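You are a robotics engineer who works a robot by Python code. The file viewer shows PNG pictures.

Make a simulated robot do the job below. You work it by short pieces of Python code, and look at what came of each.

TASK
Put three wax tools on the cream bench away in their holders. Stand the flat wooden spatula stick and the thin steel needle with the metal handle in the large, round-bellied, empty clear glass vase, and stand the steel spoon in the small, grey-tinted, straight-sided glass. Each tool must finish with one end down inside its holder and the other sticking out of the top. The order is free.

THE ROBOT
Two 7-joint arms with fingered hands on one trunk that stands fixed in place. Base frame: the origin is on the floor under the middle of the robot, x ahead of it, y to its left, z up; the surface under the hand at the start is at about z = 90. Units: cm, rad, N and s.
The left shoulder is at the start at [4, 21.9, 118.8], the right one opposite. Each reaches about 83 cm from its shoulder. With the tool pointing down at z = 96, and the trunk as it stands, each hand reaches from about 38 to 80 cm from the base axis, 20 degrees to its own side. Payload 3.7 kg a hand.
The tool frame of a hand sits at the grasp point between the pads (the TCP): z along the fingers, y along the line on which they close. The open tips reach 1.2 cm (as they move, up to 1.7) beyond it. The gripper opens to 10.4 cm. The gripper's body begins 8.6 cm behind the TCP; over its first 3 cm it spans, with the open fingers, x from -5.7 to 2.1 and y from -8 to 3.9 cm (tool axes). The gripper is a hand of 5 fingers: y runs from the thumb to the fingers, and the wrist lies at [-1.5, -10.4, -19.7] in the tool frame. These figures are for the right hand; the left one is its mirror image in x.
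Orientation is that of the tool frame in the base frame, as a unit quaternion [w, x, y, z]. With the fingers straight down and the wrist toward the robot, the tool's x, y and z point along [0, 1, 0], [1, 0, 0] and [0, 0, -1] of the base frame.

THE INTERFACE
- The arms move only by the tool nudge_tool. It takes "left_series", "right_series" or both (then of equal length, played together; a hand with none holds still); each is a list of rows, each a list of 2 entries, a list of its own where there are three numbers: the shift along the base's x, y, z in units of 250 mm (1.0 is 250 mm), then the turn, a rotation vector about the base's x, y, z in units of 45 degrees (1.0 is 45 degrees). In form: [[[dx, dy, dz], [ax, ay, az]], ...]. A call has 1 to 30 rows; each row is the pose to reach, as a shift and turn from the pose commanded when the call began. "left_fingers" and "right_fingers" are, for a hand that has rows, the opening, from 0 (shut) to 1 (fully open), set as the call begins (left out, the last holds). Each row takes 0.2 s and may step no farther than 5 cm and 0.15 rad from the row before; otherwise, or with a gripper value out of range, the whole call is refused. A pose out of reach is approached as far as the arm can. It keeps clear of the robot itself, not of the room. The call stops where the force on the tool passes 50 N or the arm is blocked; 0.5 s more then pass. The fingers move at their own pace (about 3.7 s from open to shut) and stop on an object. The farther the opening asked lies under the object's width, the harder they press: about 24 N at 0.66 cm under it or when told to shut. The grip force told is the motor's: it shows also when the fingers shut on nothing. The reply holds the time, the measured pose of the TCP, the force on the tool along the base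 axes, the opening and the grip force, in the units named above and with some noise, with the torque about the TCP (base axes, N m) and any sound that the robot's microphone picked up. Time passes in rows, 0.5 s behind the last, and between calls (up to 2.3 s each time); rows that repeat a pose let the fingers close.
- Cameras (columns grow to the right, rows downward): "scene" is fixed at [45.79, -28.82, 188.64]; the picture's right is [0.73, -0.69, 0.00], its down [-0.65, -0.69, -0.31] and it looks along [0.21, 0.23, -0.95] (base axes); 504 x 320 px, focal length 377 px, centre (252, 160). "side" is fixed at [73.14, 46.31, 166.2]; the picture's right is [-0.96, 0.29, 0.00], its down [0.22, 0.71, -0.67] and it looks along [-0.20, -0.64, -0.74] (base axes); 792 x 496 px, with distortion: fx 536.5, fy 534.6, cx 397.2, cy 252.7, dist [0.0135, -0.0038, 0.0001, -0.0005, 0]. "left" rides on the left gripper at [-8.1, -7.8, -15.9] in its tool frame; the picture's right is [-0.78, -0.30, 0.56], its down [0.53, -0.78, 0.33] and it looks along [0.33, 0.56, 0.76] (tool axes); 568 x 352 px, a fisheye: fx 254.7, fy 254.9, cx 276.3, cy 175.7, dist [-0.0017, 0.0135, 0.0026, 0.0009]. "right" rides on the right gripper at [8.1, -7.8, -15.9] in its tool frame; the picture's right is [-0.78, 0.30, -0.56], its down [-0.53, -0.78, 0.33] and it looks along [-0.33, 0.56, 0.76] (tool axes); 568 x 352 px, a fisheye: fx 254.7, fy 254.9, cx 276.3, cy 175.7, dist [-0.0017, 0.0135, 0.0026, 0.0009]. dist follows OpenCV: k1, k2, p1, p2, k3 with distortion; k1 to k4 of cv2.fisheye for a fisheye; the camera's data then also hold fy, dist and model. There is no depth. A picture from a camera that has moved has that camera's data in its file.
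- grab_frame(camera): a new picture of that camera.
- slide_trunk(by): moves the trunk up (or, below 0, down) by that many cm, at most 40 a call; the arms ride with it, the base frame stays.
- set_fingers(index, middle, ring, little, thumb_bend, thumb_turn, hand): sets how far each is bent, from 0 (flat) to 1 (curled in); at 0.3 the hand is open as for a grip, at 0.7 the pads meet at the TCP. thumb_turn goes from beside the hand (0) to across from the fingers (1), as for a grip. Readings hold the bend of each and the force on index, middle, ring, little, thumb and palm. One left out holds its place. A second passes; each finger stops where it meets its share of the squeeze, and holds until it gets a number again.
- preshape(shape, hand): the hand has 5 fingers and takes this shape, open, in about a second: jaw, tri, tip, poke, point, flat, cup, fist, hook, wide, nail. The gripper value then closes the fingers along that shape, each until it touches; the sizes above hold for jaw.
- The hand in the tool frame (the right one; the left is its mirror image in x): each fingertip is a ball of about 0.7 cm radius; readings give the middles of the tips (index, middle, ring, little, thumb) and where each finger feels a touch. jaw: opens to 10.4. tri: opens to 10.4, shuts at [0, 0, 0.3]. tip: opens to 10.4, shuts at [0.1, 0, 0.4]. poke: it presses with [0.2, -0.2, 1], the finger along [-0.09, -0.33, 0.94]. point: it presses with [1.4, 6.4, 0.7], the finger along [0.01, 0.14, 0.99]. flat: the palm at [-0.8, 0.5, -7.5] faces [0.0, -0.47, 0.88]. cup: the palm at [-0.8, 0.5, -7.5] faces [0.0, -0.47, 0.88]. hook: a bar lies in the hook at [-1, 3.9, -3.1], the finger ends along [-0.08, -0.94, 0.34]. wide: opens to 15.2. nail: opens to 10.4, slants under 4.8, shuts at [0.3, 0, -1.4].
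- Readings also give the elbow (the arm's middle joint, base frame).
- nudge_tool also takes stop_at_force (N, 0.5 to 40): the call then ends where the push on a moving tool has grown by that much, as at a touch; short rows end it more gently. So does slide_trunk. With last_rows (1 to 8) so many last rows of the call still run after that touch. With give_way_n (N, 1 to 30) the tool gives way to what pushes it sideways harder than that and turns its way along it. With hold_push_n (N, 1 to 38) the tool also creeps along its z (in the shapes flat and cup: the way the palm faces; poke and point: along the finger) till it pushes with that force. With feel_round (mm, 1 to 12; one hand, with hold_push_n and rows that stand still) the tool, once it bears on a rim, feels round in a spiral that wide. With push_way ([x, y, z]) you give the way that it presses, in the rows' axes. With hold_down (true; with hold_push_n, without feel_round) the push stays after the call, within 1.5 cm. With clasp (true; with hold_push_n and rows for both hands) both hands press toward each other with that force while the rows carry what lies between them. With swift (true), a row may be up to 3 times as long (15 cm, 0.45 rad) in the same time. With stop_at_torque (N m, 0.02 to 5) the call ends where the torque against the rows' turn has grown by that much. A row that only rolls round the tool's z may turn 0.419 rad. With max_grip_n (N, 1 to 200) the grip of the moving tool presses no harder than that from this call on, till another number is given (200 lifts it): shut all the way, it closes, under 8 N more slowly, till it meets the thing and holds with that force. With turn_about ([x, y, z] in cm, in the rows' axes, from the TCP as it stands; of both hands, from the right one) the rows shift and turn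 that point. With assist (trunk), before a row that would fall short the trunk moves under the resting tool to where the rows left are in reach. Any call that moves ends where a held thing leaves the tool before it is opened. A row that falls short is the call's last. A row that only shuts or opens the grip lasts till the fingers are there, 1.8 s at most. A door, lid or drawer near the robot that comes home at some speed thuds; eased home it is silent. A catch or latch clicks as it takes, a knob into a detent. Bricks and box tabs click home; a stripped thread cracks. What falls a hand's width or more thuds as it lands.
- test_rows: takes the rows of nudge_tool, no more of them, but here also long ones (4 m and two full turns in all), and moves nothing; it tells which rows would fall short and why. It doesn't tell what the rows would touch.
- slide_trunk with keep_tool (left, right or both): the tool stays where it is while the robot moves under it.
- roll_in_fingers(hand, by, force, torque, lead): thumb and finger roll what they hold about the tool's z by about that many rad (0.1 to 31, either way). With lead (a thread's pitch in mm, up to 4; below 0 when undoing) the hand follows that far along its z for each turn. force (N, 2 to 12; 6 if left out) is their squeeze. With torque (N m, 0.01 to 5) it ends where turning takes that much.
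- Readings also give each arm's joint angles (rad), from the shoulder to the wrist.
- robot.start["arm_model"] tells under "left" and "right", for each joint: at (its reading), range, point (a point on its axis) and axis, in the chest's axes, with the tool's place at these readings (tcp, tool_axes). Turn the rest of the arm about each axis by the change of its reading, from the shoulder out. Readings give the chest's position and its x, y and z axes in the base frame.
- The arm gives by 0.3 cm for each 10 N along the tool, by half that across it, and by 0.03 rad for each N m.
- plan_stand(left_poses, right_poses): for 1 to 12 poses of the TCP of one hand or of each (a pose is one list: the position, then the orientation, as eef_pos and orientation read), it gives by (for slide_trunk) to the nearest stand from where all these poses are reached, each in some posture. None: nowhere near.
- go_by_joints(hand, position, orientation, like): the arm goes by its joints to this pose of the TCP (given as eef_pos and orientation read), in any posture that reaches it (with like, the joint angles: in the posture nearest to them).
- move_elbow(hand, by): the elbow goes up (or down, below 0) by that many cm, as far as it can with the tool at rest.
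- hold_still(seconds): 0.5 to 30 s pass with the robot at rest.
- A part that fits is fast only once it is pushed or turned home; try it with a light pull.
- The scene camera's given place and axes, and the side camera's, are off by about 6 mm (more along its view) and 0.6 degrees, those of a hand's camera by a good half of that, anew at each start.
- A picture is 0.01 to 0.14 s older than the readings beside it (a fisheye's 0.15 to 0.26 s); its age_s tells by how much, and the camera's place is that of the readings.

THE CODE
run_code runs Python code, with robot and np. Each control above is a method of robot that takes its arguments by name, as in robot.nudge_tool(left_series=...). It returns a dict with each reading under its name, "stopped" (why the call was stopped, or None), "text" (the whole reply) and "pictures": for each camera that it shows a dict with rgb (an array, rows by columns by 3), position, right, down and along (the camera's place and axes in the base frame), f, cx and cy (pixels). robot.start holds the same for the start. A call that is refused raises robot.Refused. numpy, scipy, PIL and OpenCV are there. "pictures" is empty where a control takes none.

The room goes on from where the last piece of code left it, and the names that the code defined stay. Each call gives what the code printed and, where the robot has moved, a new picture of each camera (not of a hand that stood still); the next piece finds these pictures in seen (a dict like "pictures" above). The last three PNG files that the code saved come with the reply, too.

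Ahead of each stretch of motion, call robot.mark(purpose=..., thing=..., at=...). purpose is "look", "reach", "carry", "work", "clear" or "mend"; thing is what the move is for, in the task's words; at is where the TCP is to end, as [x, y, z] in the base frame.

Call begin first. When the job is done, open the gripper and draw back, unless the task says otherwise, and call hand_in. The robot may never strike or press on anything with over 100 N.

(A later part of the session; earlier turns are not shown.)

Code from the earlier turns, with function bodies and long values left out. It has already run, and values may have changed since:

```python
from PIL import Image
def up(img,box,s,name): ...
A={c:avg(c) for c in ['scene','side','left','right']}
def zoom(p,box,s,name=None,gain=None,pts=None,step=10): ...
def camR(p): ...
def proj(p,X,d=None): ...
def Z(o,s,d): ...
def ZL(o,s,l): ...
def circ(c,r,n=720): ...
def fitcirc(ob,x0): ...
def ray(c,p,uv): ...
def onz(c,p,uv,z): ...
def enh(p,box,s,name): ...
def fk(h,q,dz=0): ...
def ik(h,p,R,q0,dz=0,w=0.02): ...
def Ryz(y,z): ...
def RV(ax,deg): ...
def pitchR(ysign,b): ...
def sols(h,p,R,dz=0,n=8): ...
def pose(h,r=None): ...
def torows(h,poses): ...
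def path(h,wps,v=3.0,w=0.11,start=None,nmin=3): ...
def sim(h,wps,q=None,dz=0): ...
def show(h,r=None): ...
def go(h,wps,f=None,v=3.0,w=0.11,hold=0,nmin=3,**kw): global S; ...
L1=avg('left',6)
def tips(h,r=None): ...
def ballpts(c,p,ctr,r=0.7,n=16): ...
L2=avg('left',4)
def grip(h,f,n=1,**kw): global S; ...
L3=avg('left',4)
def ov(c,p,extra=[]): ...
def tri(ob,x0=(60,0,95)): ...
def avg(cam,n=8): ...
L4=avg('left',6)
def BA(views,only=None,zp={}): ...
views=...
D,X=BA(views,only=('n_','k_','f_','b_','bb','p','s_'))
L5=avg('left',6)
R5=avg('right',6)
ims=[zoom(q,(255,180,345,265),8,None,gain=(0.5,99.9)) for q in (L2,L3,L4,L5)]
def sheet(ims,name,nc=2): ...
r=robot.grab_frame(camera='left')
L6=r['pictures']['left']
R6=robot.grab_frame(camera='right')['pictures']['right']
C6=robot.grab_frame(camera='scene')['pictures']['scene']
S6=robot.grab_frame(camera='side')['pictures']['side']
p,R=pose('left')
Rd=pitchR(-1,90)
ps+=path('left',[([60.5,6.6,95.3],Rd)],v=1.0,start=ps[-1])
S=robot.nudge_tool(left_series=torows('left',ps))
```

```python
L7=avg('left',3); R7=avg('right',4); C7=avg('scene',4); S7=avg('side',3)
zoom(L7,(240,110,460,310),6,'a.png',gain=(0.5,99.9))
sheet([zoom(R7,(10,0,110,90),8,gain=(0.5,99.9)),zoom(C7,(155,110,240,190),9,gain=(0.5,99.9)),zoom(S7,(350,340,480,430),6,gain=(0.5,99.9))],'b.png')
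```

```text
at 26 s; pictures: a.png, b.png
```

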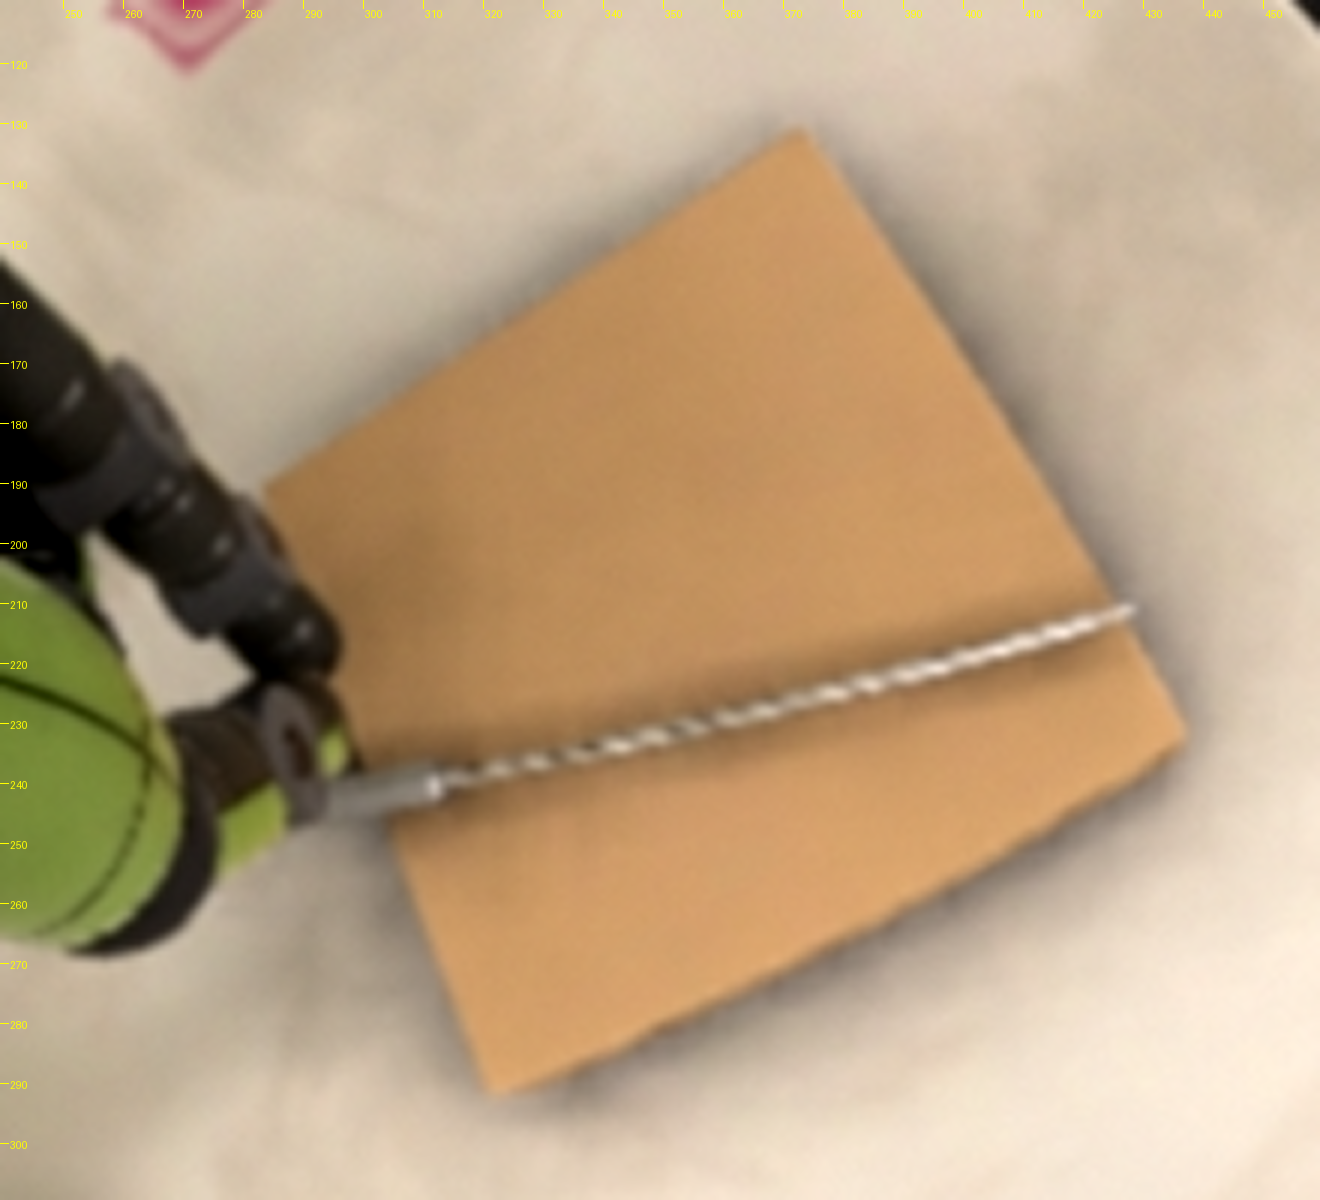

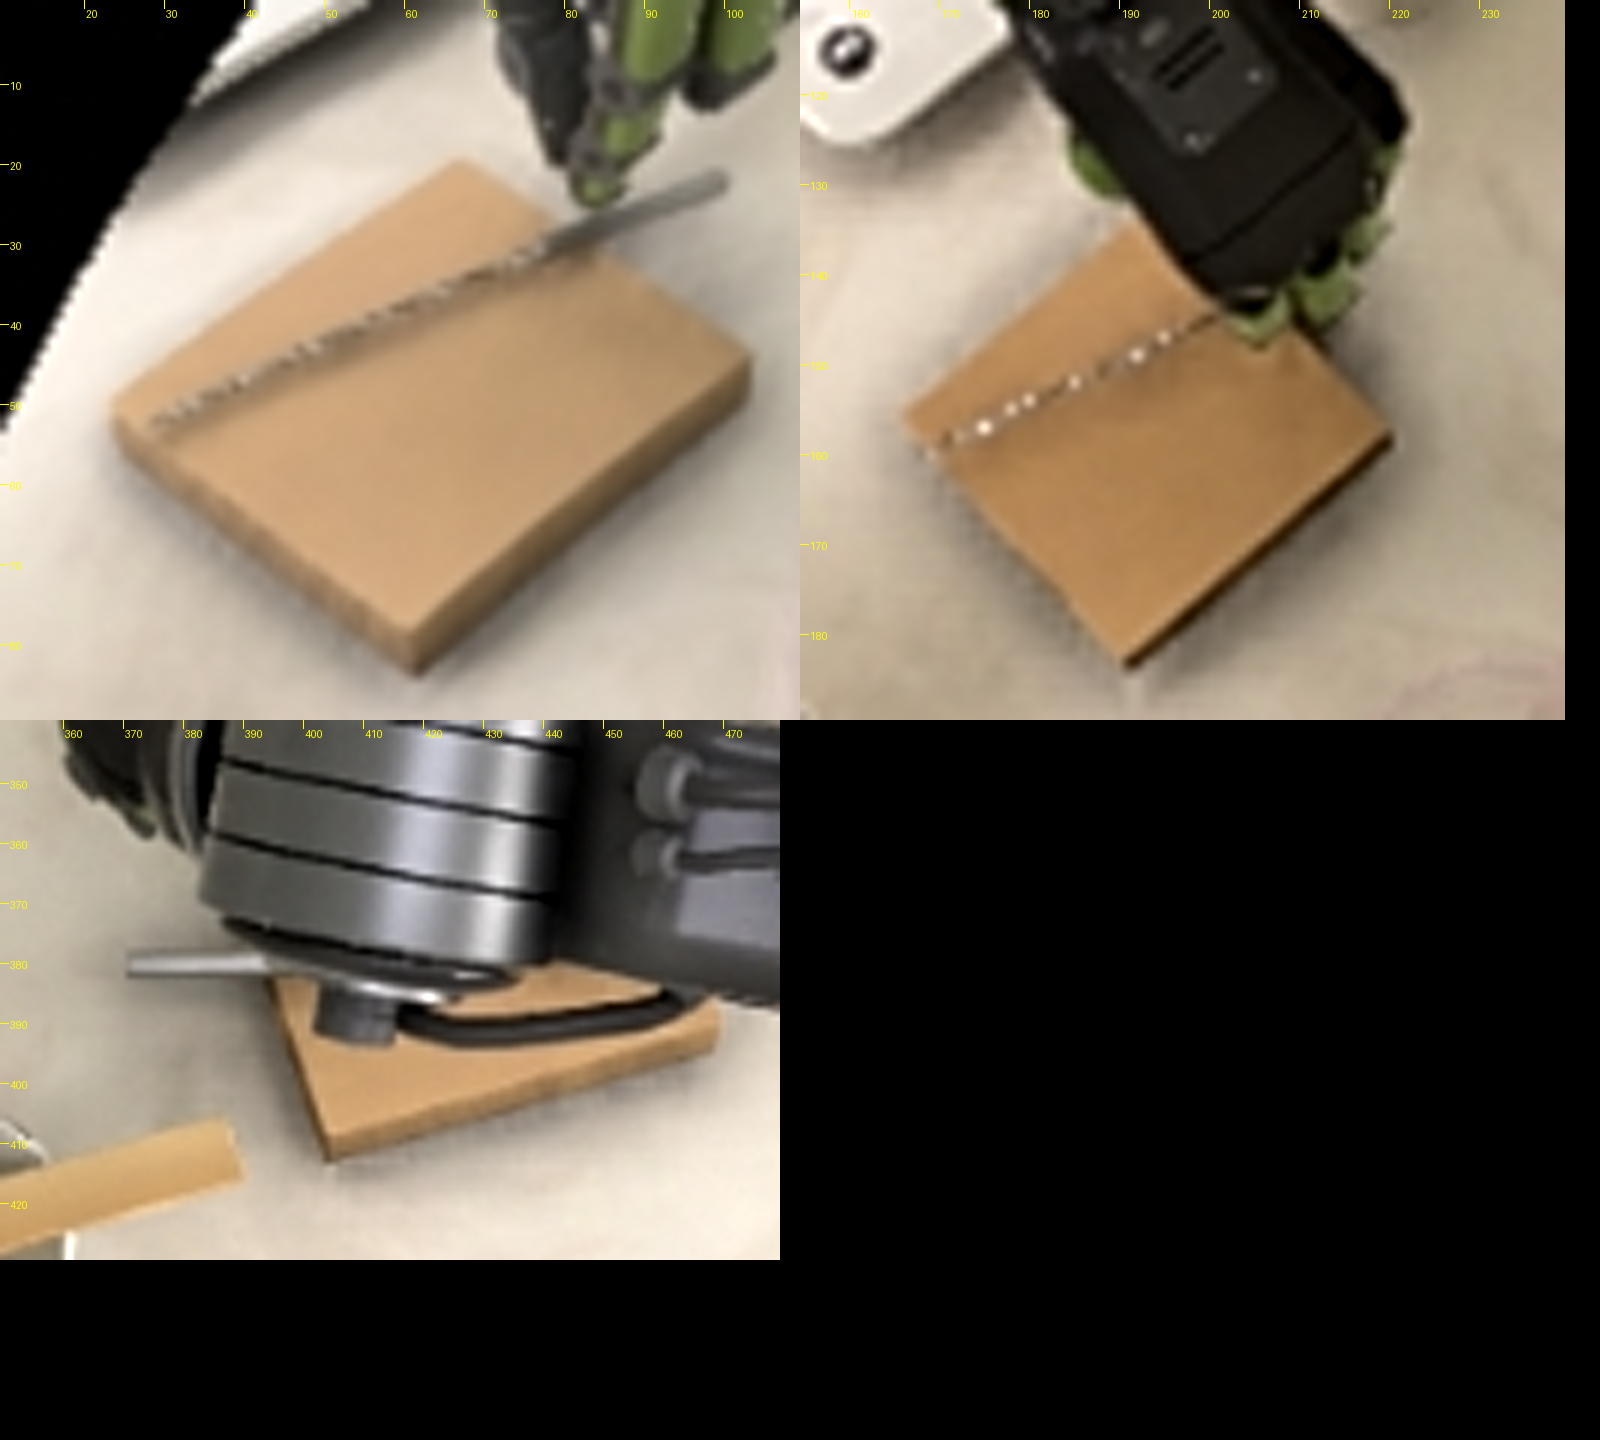

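```python
views+= [('left',L7,Z((240,110),6,dict(c_pm=(262,487),c_mm=(803,124),c_mp=(1188,732),c_pp=(490,1102),p1=(188,76),j_s=(436,787),j_t=(1140,607)))),
('right',R7,Z((10,0),8,dict(c_pp=(462,157),c_pm=(755,355),c_mm=(407,633),c_mp=(108,405),j_s=(547,247),j_e=(729,180)))),
('scene',C7,Z((155,110),9,dict(c_mp=(97,416),c_mm=(325,660),c_pm=(595,433),j_t=(120,458)))),
('side',S7,Z((350,340),6,dict(j_e=(126,246),c_pp=(328,415))))]
D,X=BA(views,only=('c_','j_','p','s_'))
d=X['j_e']-X['j_t']; print(np.linalg.norm(d),np.degrees(np.arctan2(d[1],d[0])))
```

```text
cost 43.9350224267841
scene [-0.04 -0.29  0.65] [ 0.2  -0.55 -0.13]
side [-0.14  0.27  0.24] [-0.1   0.17 -0.04]
left [-0.18 -0.05  0.01] [ 0.07 -0.45  0.01]
right [-0.02  0.18 -0.29] [ 0.11  0.01 -0.  ]
c_mm [50.97  1.69 91.29]
c_mp [50.95 12.16 91.27]
c_pm [61.47  1.66 91.16]
c_pp [61.44 12.24 91.25]
j_e [65.05  6.44 91.54]
j_s [60.37  7.79 91.58]
j_t [50.73 10.53 91.65]
p1 [60.36 -8.77 89.73]
p2 [ 61.62 -12.1   89.69]
s_mm [64.39 13.63 96.87]
s_mp [64.43 15.24 96.79]
s_pm [79.36 13.68 96.85]
s_pp [79.39 15.31 96.89]
14.896273243917335 -15.920485579238848
at 26 s; pictures: none, as the robot has not moved
```

```python
robot.mark(purpose='reach',thing='thin steel needle with the metal handle',at=[61.2,7.6,91.2])
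S=robot.preshape(shape='nail',hand='left')
Rn2=RV([0,0,1],-8)@pitchR(-1,84)
go('left',[([60.9,7.6,93.9],Rn2)],f=0.16,nmin=15,max_grip_n=200); show('left')
L8=avg('left',4); R8=avg('right',8); tp=tips('left'); print(tp)
def gam(p,g=0.6):
    q=dict(p); q['fl']=255*(p['fl']/255)**g; return q
def ov(c,p,keys): return np.vstack([proj(p,[X[k] for k in X if k.startswith(keys)],D[c]),ballpts(c,p,tp[0],n=8),ballpts(c,p,tp[4],n=8)])
zoom(gam(L8),(215,150,345,290),9,'a.png',gain=(0.5,99.9),pts=ov('left',L8,('c_','j_')))
zoom(gam(R8),(50,0,120,50),16,'b.png',gain=(0.5,99.9),pts=ov('right',R8,('c_','j_')))
```

```text
stopped None t 30.5
  eef_pos [60.75, 7.56, 93.83]
  orientation [0.005, 0.996, -0.07, 0.052]
  force [0.5, -0.3, 0.0]
  ft_torque [-0.01, -0.03, -0.04]
  opening 1.59
  grasp_force 0.1
  bend [0.73, 0.93, 0.95, 0.96, 0.5, 1.0]
  finger forces [0.0, 0.0, 0.0, 0.1, 0.0, 0.0]
  fingertips [[-0.31, 1.6, -1.33], [0.9, -0.49, -4.66], [2.45, -0.72, -5.64], [3.63, -0.84, -6.21], [-0.18, -1.57, -1.59]]
  joint angles [1.306, 0.278, -1.082, 0.805, 1.693, -1.396, -1.328]
  elbow [34.53, 29.14, 111.73]
[[ 60.084   6.042  95.125]
 [ 61.225   8.     98.557]
 [ 62.683   8.03   99.693]
 [ 63.803   7.994 100.383]
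 [ 60.629   9.167  95.388]]
at 30 s; pictures: scene, left, side, a.png, b.png
```

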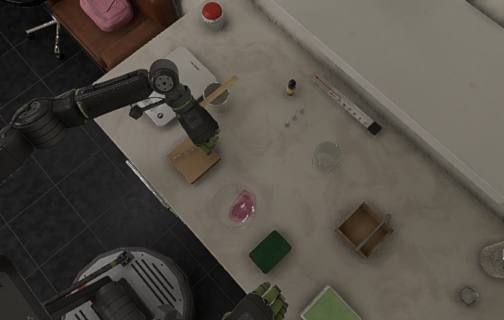

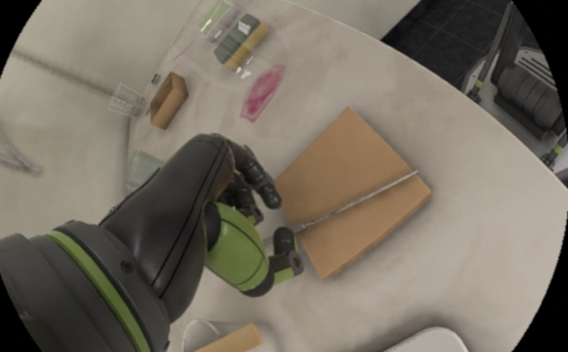

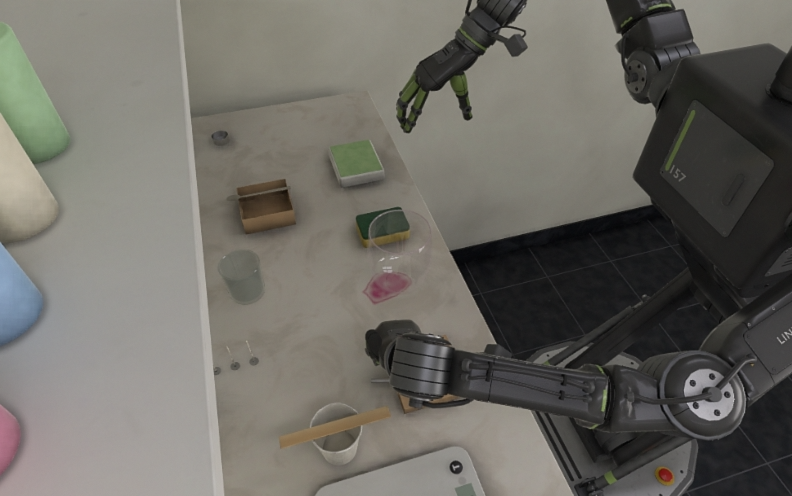

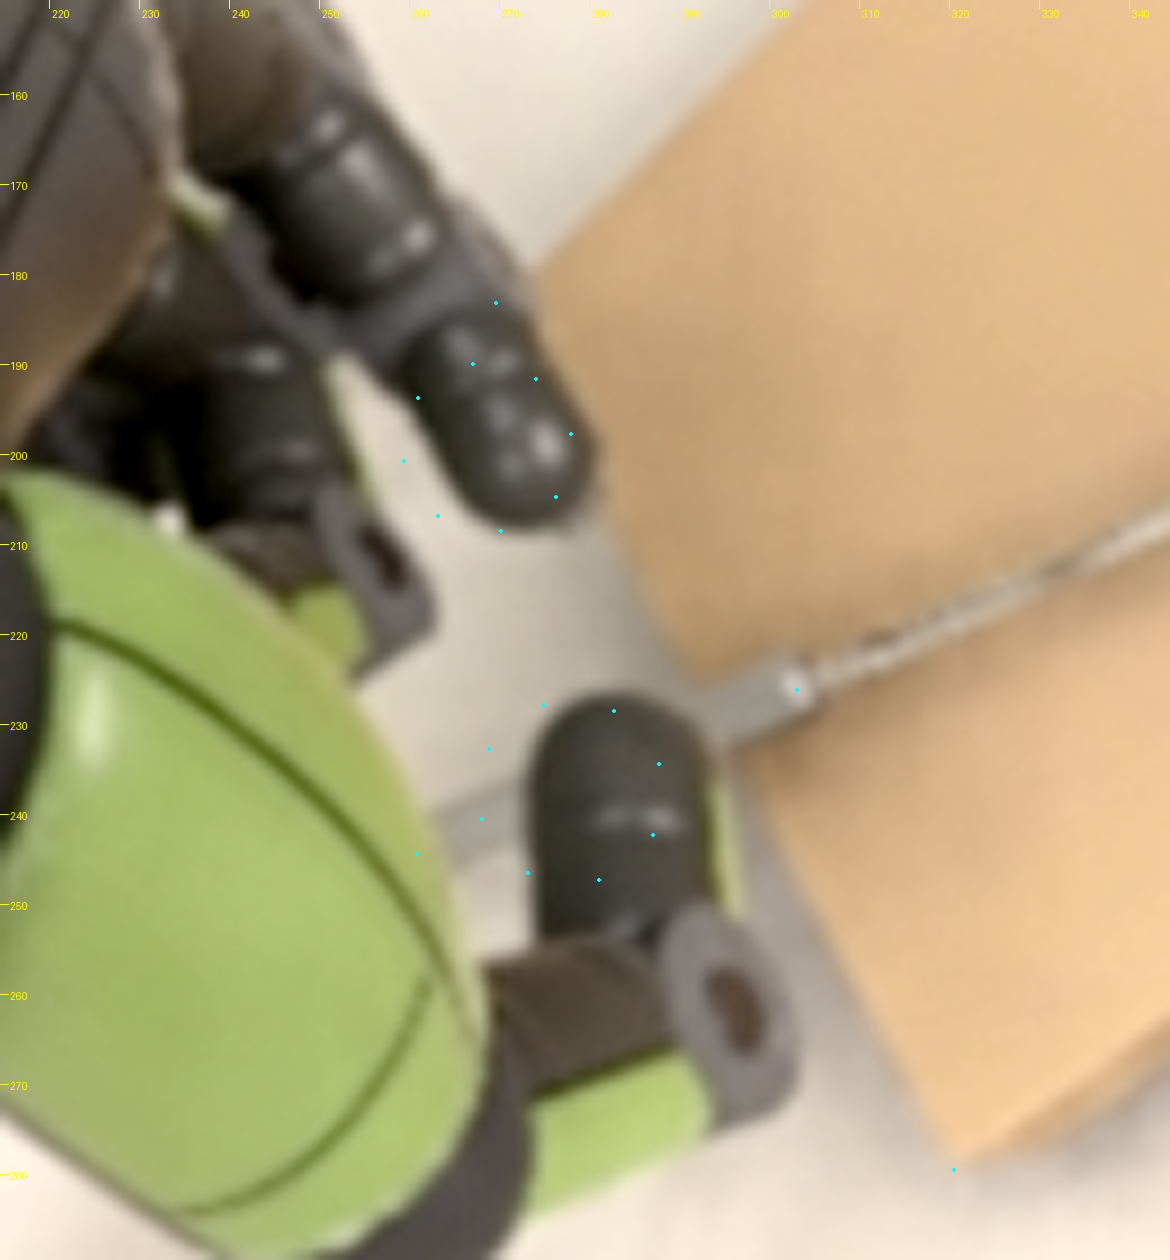

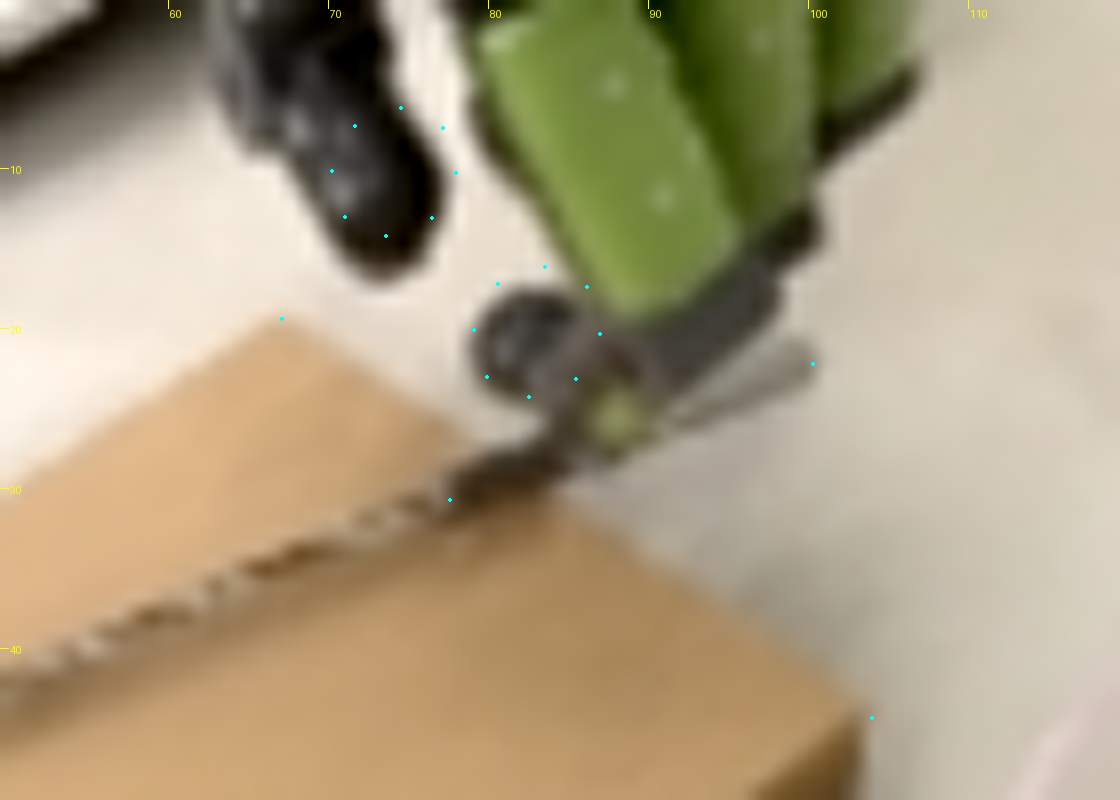

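```python
p,R=pose('left')
for nm,a,b,k in(('ix',(272.3,200.8),(82.7,21.0),0),('th',(283.3,236.5),(73.4,11.8),4)):
    x,e=tri([('left',L8,a),('right',R8,b)]); print(nm,x,e,x-tp[k])
u=(X['j_e']-X['j_t']); u/=np.linalg.norm(u)
c=X['j_s']+0.8*u
Rn2=RV([0,0,1],-11)@pitchR(-1,84)
tgt=c-Rn2@np.array([-0.27,0.02,-1.0]); tgt[2]=91.9; print(c,tgt)
go('left',[(tgt,Rn2)],v=0.8,hold=1); show('left')
L9=avg('left',4); R9=avg('right',6); tp=tips('left'); print(tp[[0,4]])
zoom(gam(L9),(215,150,345,290),8,'a.png',gain=(0.5,99.9),pts=ov('left',L9,('c_','j_')))
zoom(gam(R9),(50,0,120,50),14,'b.png',gain=(0.5,99.9),pts=ov('right',R9,('c_','j_')))
```

```text
ix [60.042  6.165 94.842] 0.3 [-0.042  0.123 -0.283]
th [60.417  9.198 95.074] 0.4 [-0.212  0.031 -0.315]
[61.138  7.569 91.57 ] [61.508  7.518 91.9  ]
stopped None t 31.9
  eef_pos [61.51, 7.43, 91.83]
  orientation [0.004, 0.994, -0.094, 0.054]
  force [-0.8, -0.2, 0.3]
  ft_torque [0.0, -0.01, -0.01]
  opening 1.59
  grasp_force 0.0
  bend [0.73, 0.93, 0.95, 0.96, 0.5, 1.0]
  finger forces [0.0, 0.0, 0.0, 0.0, 0.1, 0.1]
  fingertips [[-0.31, 1.6, -1.33], [0.9, -0.49, -4.66], [2.45, -0.72, -5.64], [3.63, -0.84, -6.21], [-0.18, -1.57, -1.59]]
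  joint angles [1.309, 0.208, -1.079, 0.649, 1.693, -1.414, -1.468]
  elbow [34.7, 26.6, 111.66]
[[60.766  5.94  93.115]
 [61.459  9.035 93.395]]
at 32 s; pictures: scene, left, side, a.png, b.png
```

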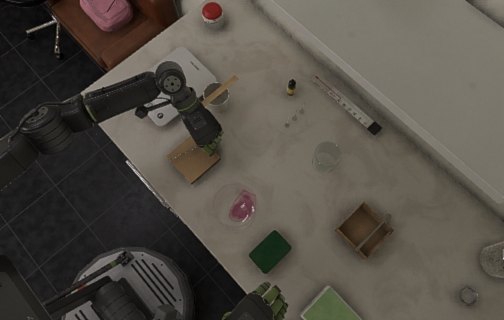

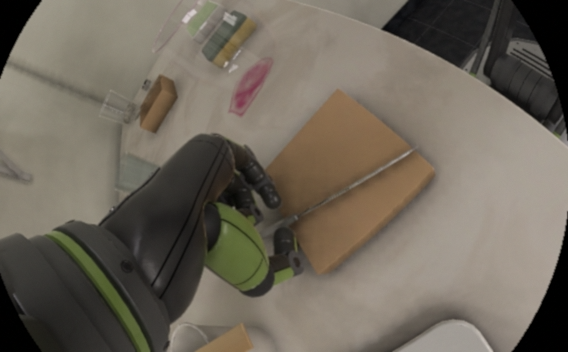

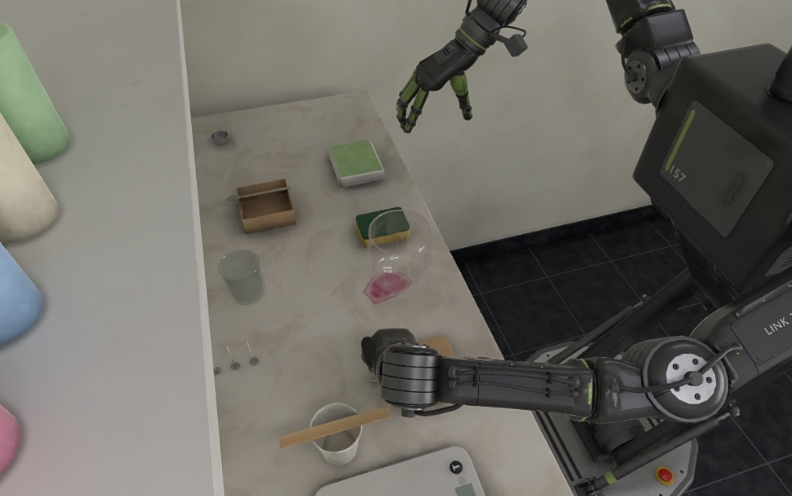

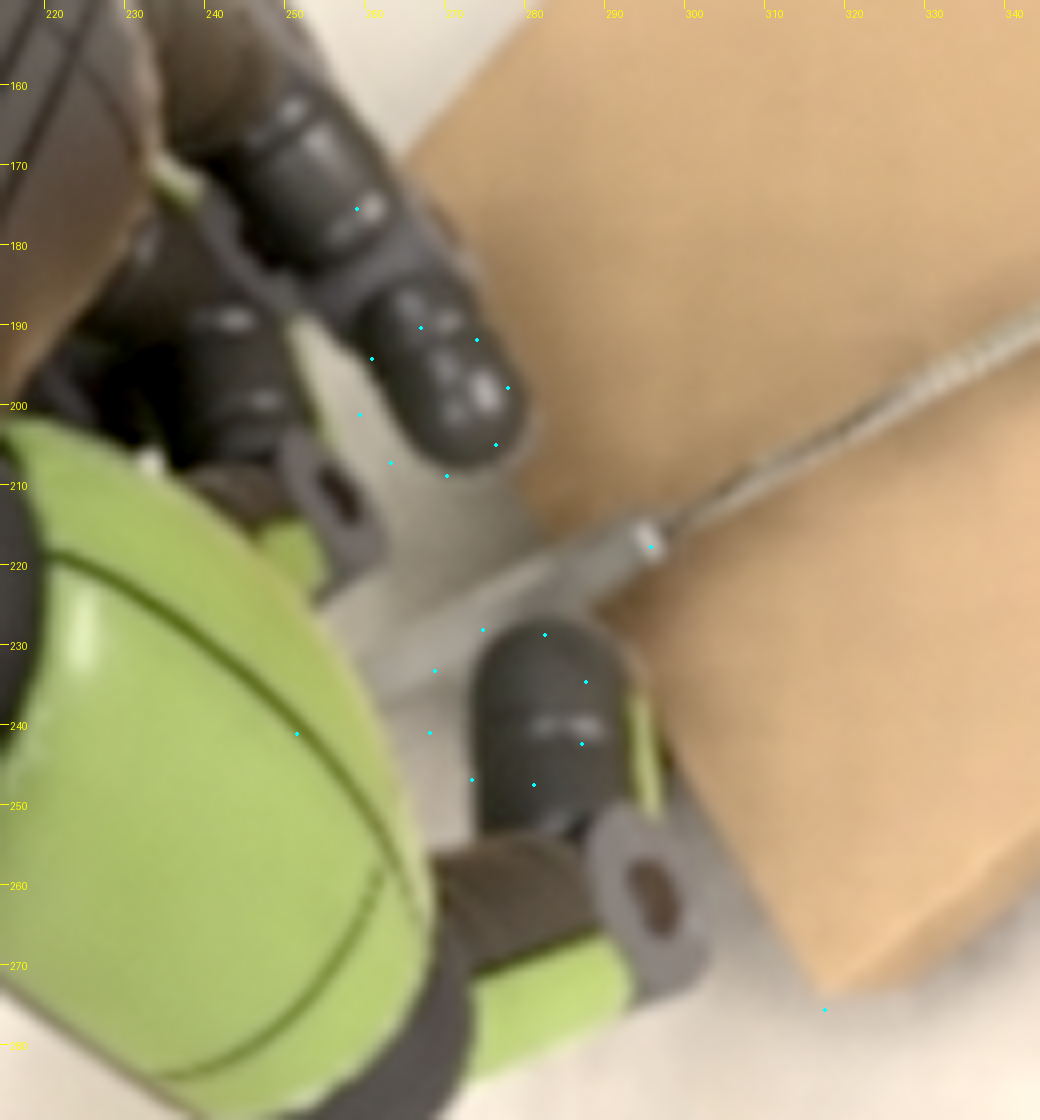

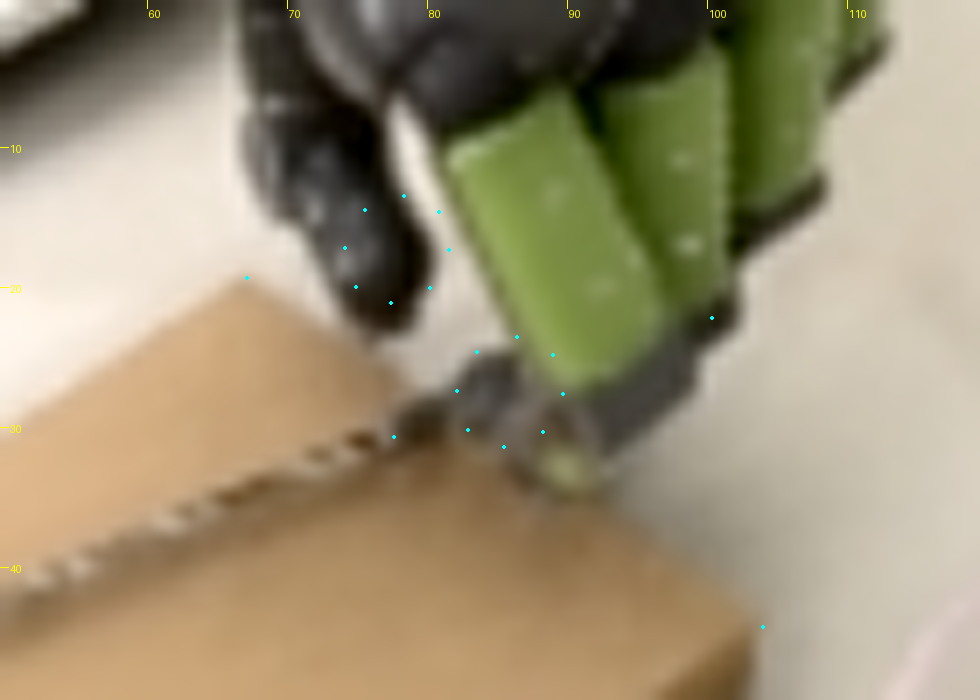

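```python
def brief(h): 
    print(S['time_s'],S.get('stopped'),'pos',S[h+'_eef_pos'],'F',S[h+'_force'],S.get(h+'_mean force'),'open',S[h+'_opening'],'grip',S[h+'_grasp_force'],'ff',S[h+'_finger forces'],'tips',S[h+'_fingertips'][0],S[h+'_fingertips'][4],{k:S[k] for k in S if 'touch' in k or 'sound' in k or 'hear' in k})
Z0=[[0,0,0],[0,0,0]]
S=robot.nudge_tool(left_series=[Z0]*5,hold_push_n=3); brief('left')
if S['left_force'][2]<1.2:
    S=robot.nudge_tool(left_series=[Z0]*3,hold_push_n=3); brief('left')
S=robot.nudge_tool(left_series=[Z0]*2,left_fingers=0,max_grip_n=5,hold_push_n=3); brief('left')
ff=S['left_finger forces']
if S['left_opening']>0.15 and min(ff[0],ff[4])>2:
    robot.mark(purpose='carry',thing='thin steel needle with the metal handle',at=[56,-12.8,104])
    S=robot.nudge_tool(left_series=[[[0,0,z/25],[0,0,0]] for z in (0.4,1.0,1.6)]); brief('left')
def one(c): 
    p=dict(robot.grab_frame(camera=c)['pictures'][c]); p['fl']=p['rgb'].astype(float); return p
L10=one('left'); R10=one('right')
zoom(gam(L10),(215,110,445,290),6,'a.png',gain=(0.5,99.9))
zoom(gam(R10),(15,0,120,70),10,'b.png',gain=(0.5,99.9))
```

```text
33.3 None pos [61.57, 7.5, 91.28] F [0.3, 0.1, 0.1] [0.14, 0.2, -0.07] open 1.59 grip 0.0 ff [0.0, 0.1, 0.0, 0.1, 0.0, 0.0] tips [-0.31, 1.6, -1.33] [-0.18, -1.57, -1.59] {}
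34.2 None pos [61.56, 7.56, 90.99] F [0.2, -0.2, 0.9] [-0.23, 0.05, 0.2] open 1.64 grip 0.0 ff [1.5, 0.1, 0.0, 0.0, 0.1, 0.0] tips [-0.35, 1.49, -1.36] [-0.18, -1.57, -1.59] {'left_touch': [[-0.7, 1.11, -0.7], None, None, None, None]}
35.7 None pos [61.64, 7.46, 90.97] F [0.0, 0.0, 1.9] [-0.07, -0.29, 1.75] open 0.27 grip 5.1 ff [5.3, 0.0, 0.0, 0.1, 3.5, 0.0] tips [-0.36, 0.58, -1.37] [-0.23, -1.17, -1.37] {'left_touch': [[-0.32, 0.37, -0.97], None, None, None, [-0.15, -0.5, -1.12]]}
36.8 None pos [61.57, 7.3, 92.39] F [-0.2, 0.3, 0.6] None open 0.23 grip 4.5 ff [2.9, 0.0, 0.0, 0.0, 2.9, 0.1] tips [-0.36, 0.58, -1.37] [-0.31, -1.0, -1.61] {'left_touch': [[-0.1, 0.14, -0.96], None, None, None, [-0.09, -0.51, -1.03]]}
at 37 s; pictures: scene, left, side, a.png, b.png
```

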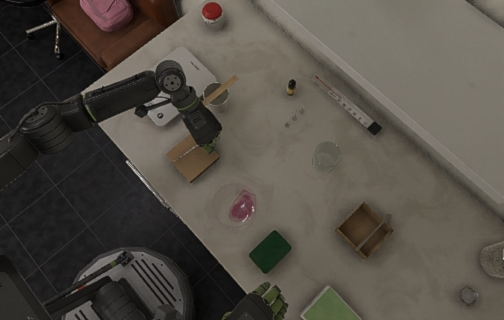

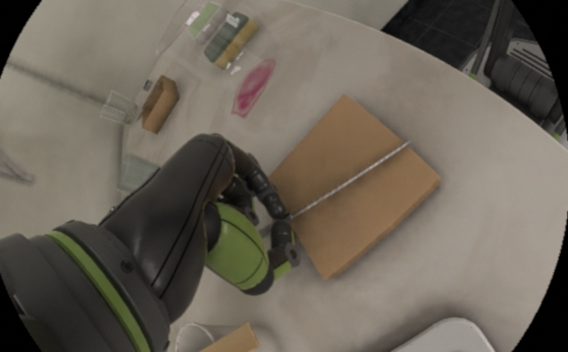

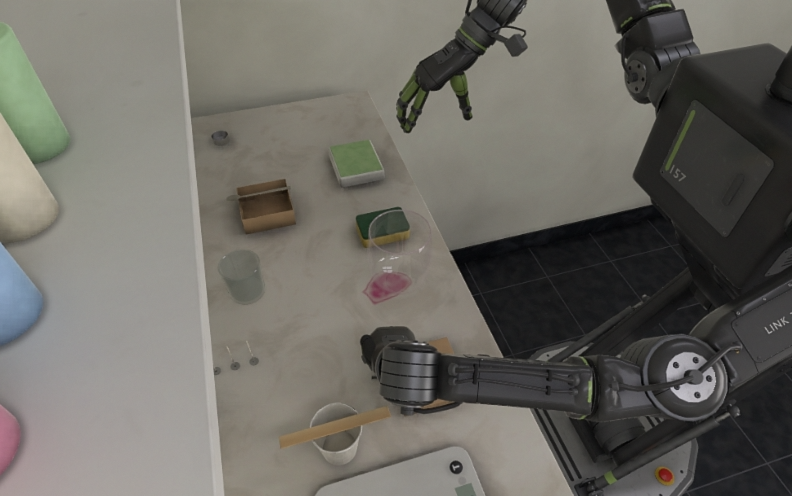

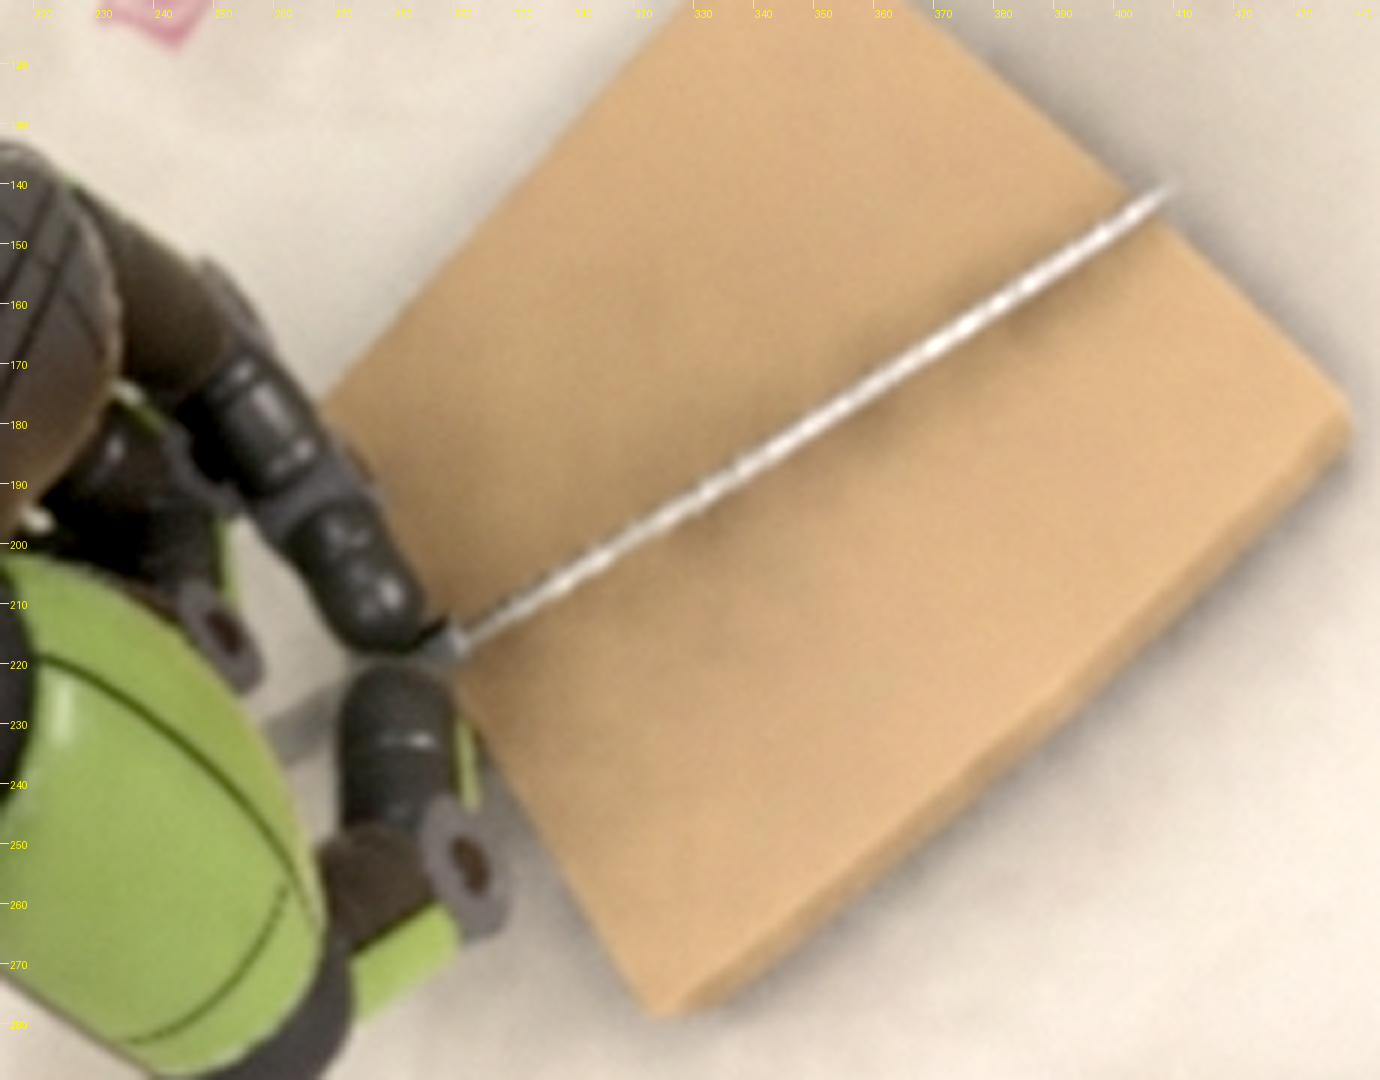

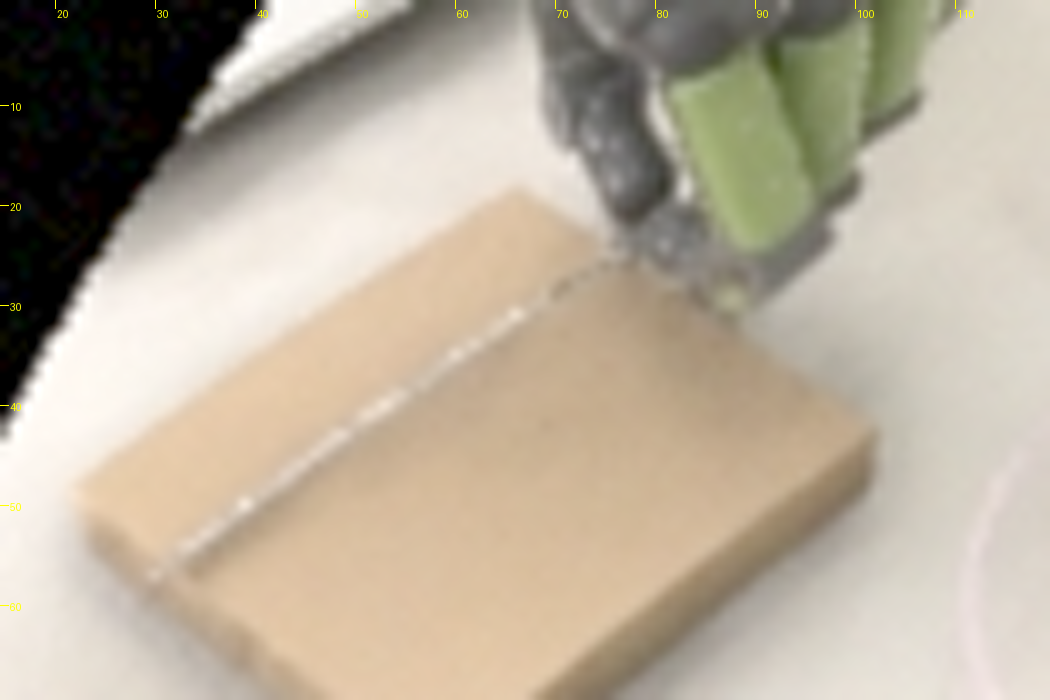

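```python
C10=one('scene')
p,R=pose('left')
a,e1=tri([('left',L10,ZL((215,110),6,[(1183,182)])[0]),('right',R10,ZL((15,0),10,[(133,592)])[0])])
b,e2=tri([('left',L10,ZL((215,110),6,[(457,640)])[0]),('right',R10,ZL((15,0),10,[(622,252)])[0])])
print(a,b,e1,e2,np.linalg.norm(a-b)); print(R.T@(a-p),R.T@(b-p))
vase=fitcirc([('scene',A['scene'],ZL((160,65),7,[(370,990),(520,826),(672,985),(520,1143)])),
('left',A['left'],ZL((425,95),7,[(157,310),(400,95),(670,360),(450,606),(600,555),(230,160)])),
('side',A['side'],ZL((345,200),7,[(176,230),(400,74),(390,379),(560,135),(240,335)])),
('right',A['right'],ZL((90,20),7,[(152,280),(410,94),(709,320),(520,510),(215,432),(650,190),(230,142)])),
('left',L1,ZL((160,0),7,[(440,255),(560,140),(350,130)]))],[55,-12,103,5])
```

```text
[50.57   9.567 91.278] [60.326  7.927 93.022] 2.1 0.3 10.045305912763002
[-11.284  -0.185  -0.084] [-1.264 -0.388 -0.768]
[ 54.48 -12.61 102.53   5.09] 1.37
at 37 s; pictures: none, as the robot has not moved
```

```python
def chain(l,n=4):
    l=np.array(l,float); return np.vstack([a+(b-a)*t for a,b in zip(l[:-1],l[1:]) for t in np.linspace(0,1,n)])
HN=np.vstack([chain([(-0.36,0.58,-1.37,.7),(-0.36,1.6,-1.37,.7),(-0.5,2.6,-2.3,.9),(-0.8,3.5,-4.5,1.0),(-1.1,2.2,-8.6,1.3),(-0.3,-2,-12.5,2),(1.5,-7.5,-15.8,4)]),
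 chain([(-0.3,-1,-1.6,.8),(-0.3,-3.3,-2.6,1.1),(-0.3,-4.4,-5.5,1.35),(-0.4,-4,-9,1.8)]),
 chain([(1,1.2,-4.2,1.1),(2.8,1.2,-4.6,1.1),(4.6,1,-5.5,1.1),(4.5,1.5,-9,1.3)]),[(-8.6,-8.6,-17,3.2)]])
def clear(h,p,R,ctr,r,H=HN):
    H=H.copy()
    if h=='right': H[:,0]*=-1
    Q=p+H[:,:3]@R.T; rad=np.hypot(Q[:,0]-ctr[0],Q[:,1]-ctr[1])-r
    return (np.hypot(rad,np.maximum(Q[:,2]-ctr[2],0))-H[:,3]-0.15).min()
VC=np.array([54.55,-12.65,102.85])
nt=np.array([-11.25,-0.2,-0.3])
for b in (16,20,24):
    for e in (0.3,1.0):
        Rf=RV([0,0,1],-11)@pitchR(-1,b); uz=RV([0,0,1],-11)@np.array([1,0,0])
        print(b,e,[(z,clear('left',np.array([*(VC+e*uz)[:2],z])-Rf@nt,Rf,VC,5.09).round(2).item()) for z in (91.5,92,92.5,93,93.5)])
Rnf=RV([0,0,1],-11)@pitchR(-1,19)
p,R=pose('left'); t0=p+R@nt
wps=[]
for b,tt in ((70,t0+[0,0,0.8]),(45,t0+[0.3,-1,4.5]),(25,[51.8,4,101.5]),(19,[53,-4,105.5]),(19,[55.0,-12.7,105.0])):
    Rk=RV([0,0,1],-11)@pitchR(-1,b); wps.append((np.array(tt)-Rk@nt,Rk))
sim('left',wps); print(robot.test_rows(left_series=torows('left',wps))['text'], len(path('left',wps,v=2.2,w=0.08)))
```

```text
16 0.3 [(91.5, -0.74), (92, -0.28), (92.5, 0.17), (93, 0.64), (93.5, 1.11)]
16 1.0 [(91.5, -0.71), (92, -0.23), (92.5, 0.27), (93, 0.74), (93.5, 1.1)]
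20 0.3 [(91.5, -0.42), (92, -0.04), (92.5, 0.38), (93, 0.66), (93.5, 1.01)]
20 1.0 [(91.5, -0.36), (92, -0.17), (92.5, 0.03), (93, 0.37), (93.5, 0.72)]
24 0.3 [(91.5, -0.32), (92, -0.24), (92.5, -0.08), (93, 0.22), (93.5, 0.54)]
24 1.0 [(91.5, -0.73), (92, -0.72), (92.5, -0.56), (93, -0.24), (93.5, 0.22)]
[61.   7.3 95.9] [ 1.24  0.4  -1.04  1.11  1.62 -1.24 -1.34] err 0.0 elb [ 33.  33. 110.] wr [ 58.  19. 115.] cam [ 50.  17. 108.]
[ 58.9   6.8 103.7] [ 1.16  0.63 -0.97  1.66  1.39 -0.96 -1.19] err 0.0 elb [ 29.  39. 109.] wr [ 48.  20. 119.] cam [ 44.  18. 109.]
[ 56.7   2.8 111.6] [ 1.14  0.63 -0.93  1.92  1.04 -0.84 -1.  ] err 0.0 elb [ 29.  39. 109.] wr [ 42.  16. 121.] cam [ 41.  14. 111.]
[ 56.8  -4.9 116. ] [ 1.22  0.4  -0.96  1.87  0.8  -0.9  -0.87] err 0.0 elb [ 32.  33. 110.] wr [ 41.   9. 124.] cam [ 41.   6. 114.]
[ 58.8 -13.6 115.5] [ 1.26  0.14 -1.02  1.62  0.67 -0.87 -0.84] err 0.0 elb [ 35.  25. 110.] wr [ 43.   0. 123.] cam [ 43.  -3. 113.]
every row is in reach
left fingertips at the last pose, as now bent (base frame): [[57.3, -13.8, 115.7], [53.8, -12.2, 118.2], [53.8, -12.0, 120.0], [53.7, -11.9, 121.3], [57.4, -12.2, 115.8]] 24
at 37 s; pictures: scene, side
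```

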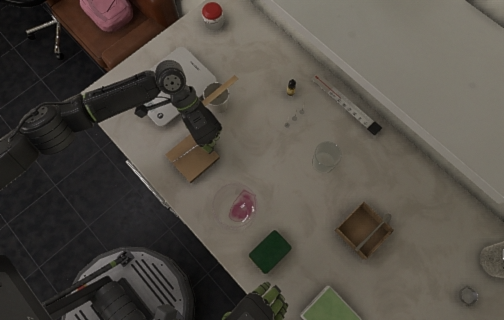

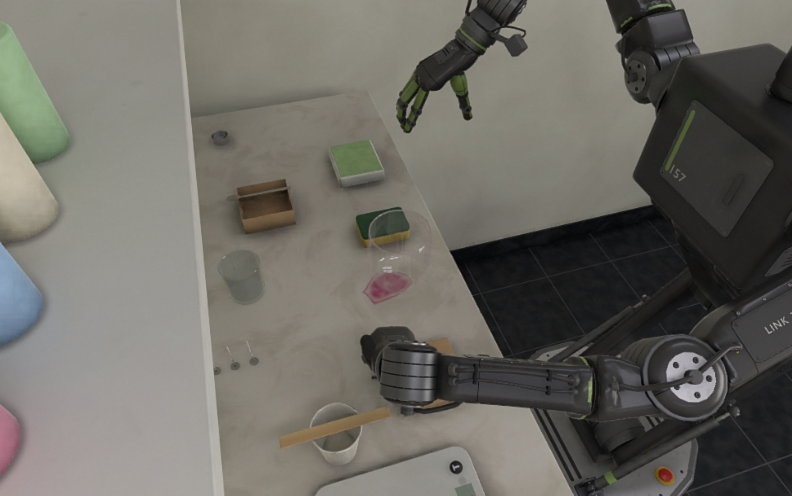

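```python
robot.mark(purpose='carry',thing='thin steel needle with the metal handle',at=[58.8,-13.6,103.0])
go('left',wps,v=2.2,w=0.08); brief('left')
L11=one('left'); R11=one('right'); S11=one('side'); C11=one('scene')
p,R=pose('left'); tp=tips('left')
def ov2(c,q,ex): return np.vstack([proj(q,ex,D[c]),ballpts(c,q,tp[0],n=8),ballpts(c,q,tp[4],n=8)])
ex=np.vstack([circ(vase[:3],vase[3],16),[p+R@nt]])
zoom(gam(L11),(200,60,520,300),4,'a.png',gain=(0.5,99.9),pts=ov2('left',L11,ex),step=20)
zoom(S11,(320,140,480,320),6,'b.png',gain=(0.5,99.9),pts=ov2('side',S11,ex))
zoom(R11,(80,0,220,140),7,'c.png',gain=(0.5,99.9),pts=ov2('right',R11,ex))
```

```text
42.0 None pos [58.89, -13.5, 115.61] F [-0.6, 0.0, 0.0] None open 0.14 grip 5.2 ff [3.8, 0.0, 0.1, 0.0, 3.7, 0.0] tips [-0.36, 0.58, -1.37] [-0.29, -0.97, -1.5] {'left_touch': [[-0.09, 0.01, -0.92], None, None, None, [-0.19, -0.59, -1.09]]}
at 42 s; pictures: scene, left, side, a.png, b.png, c.png
```

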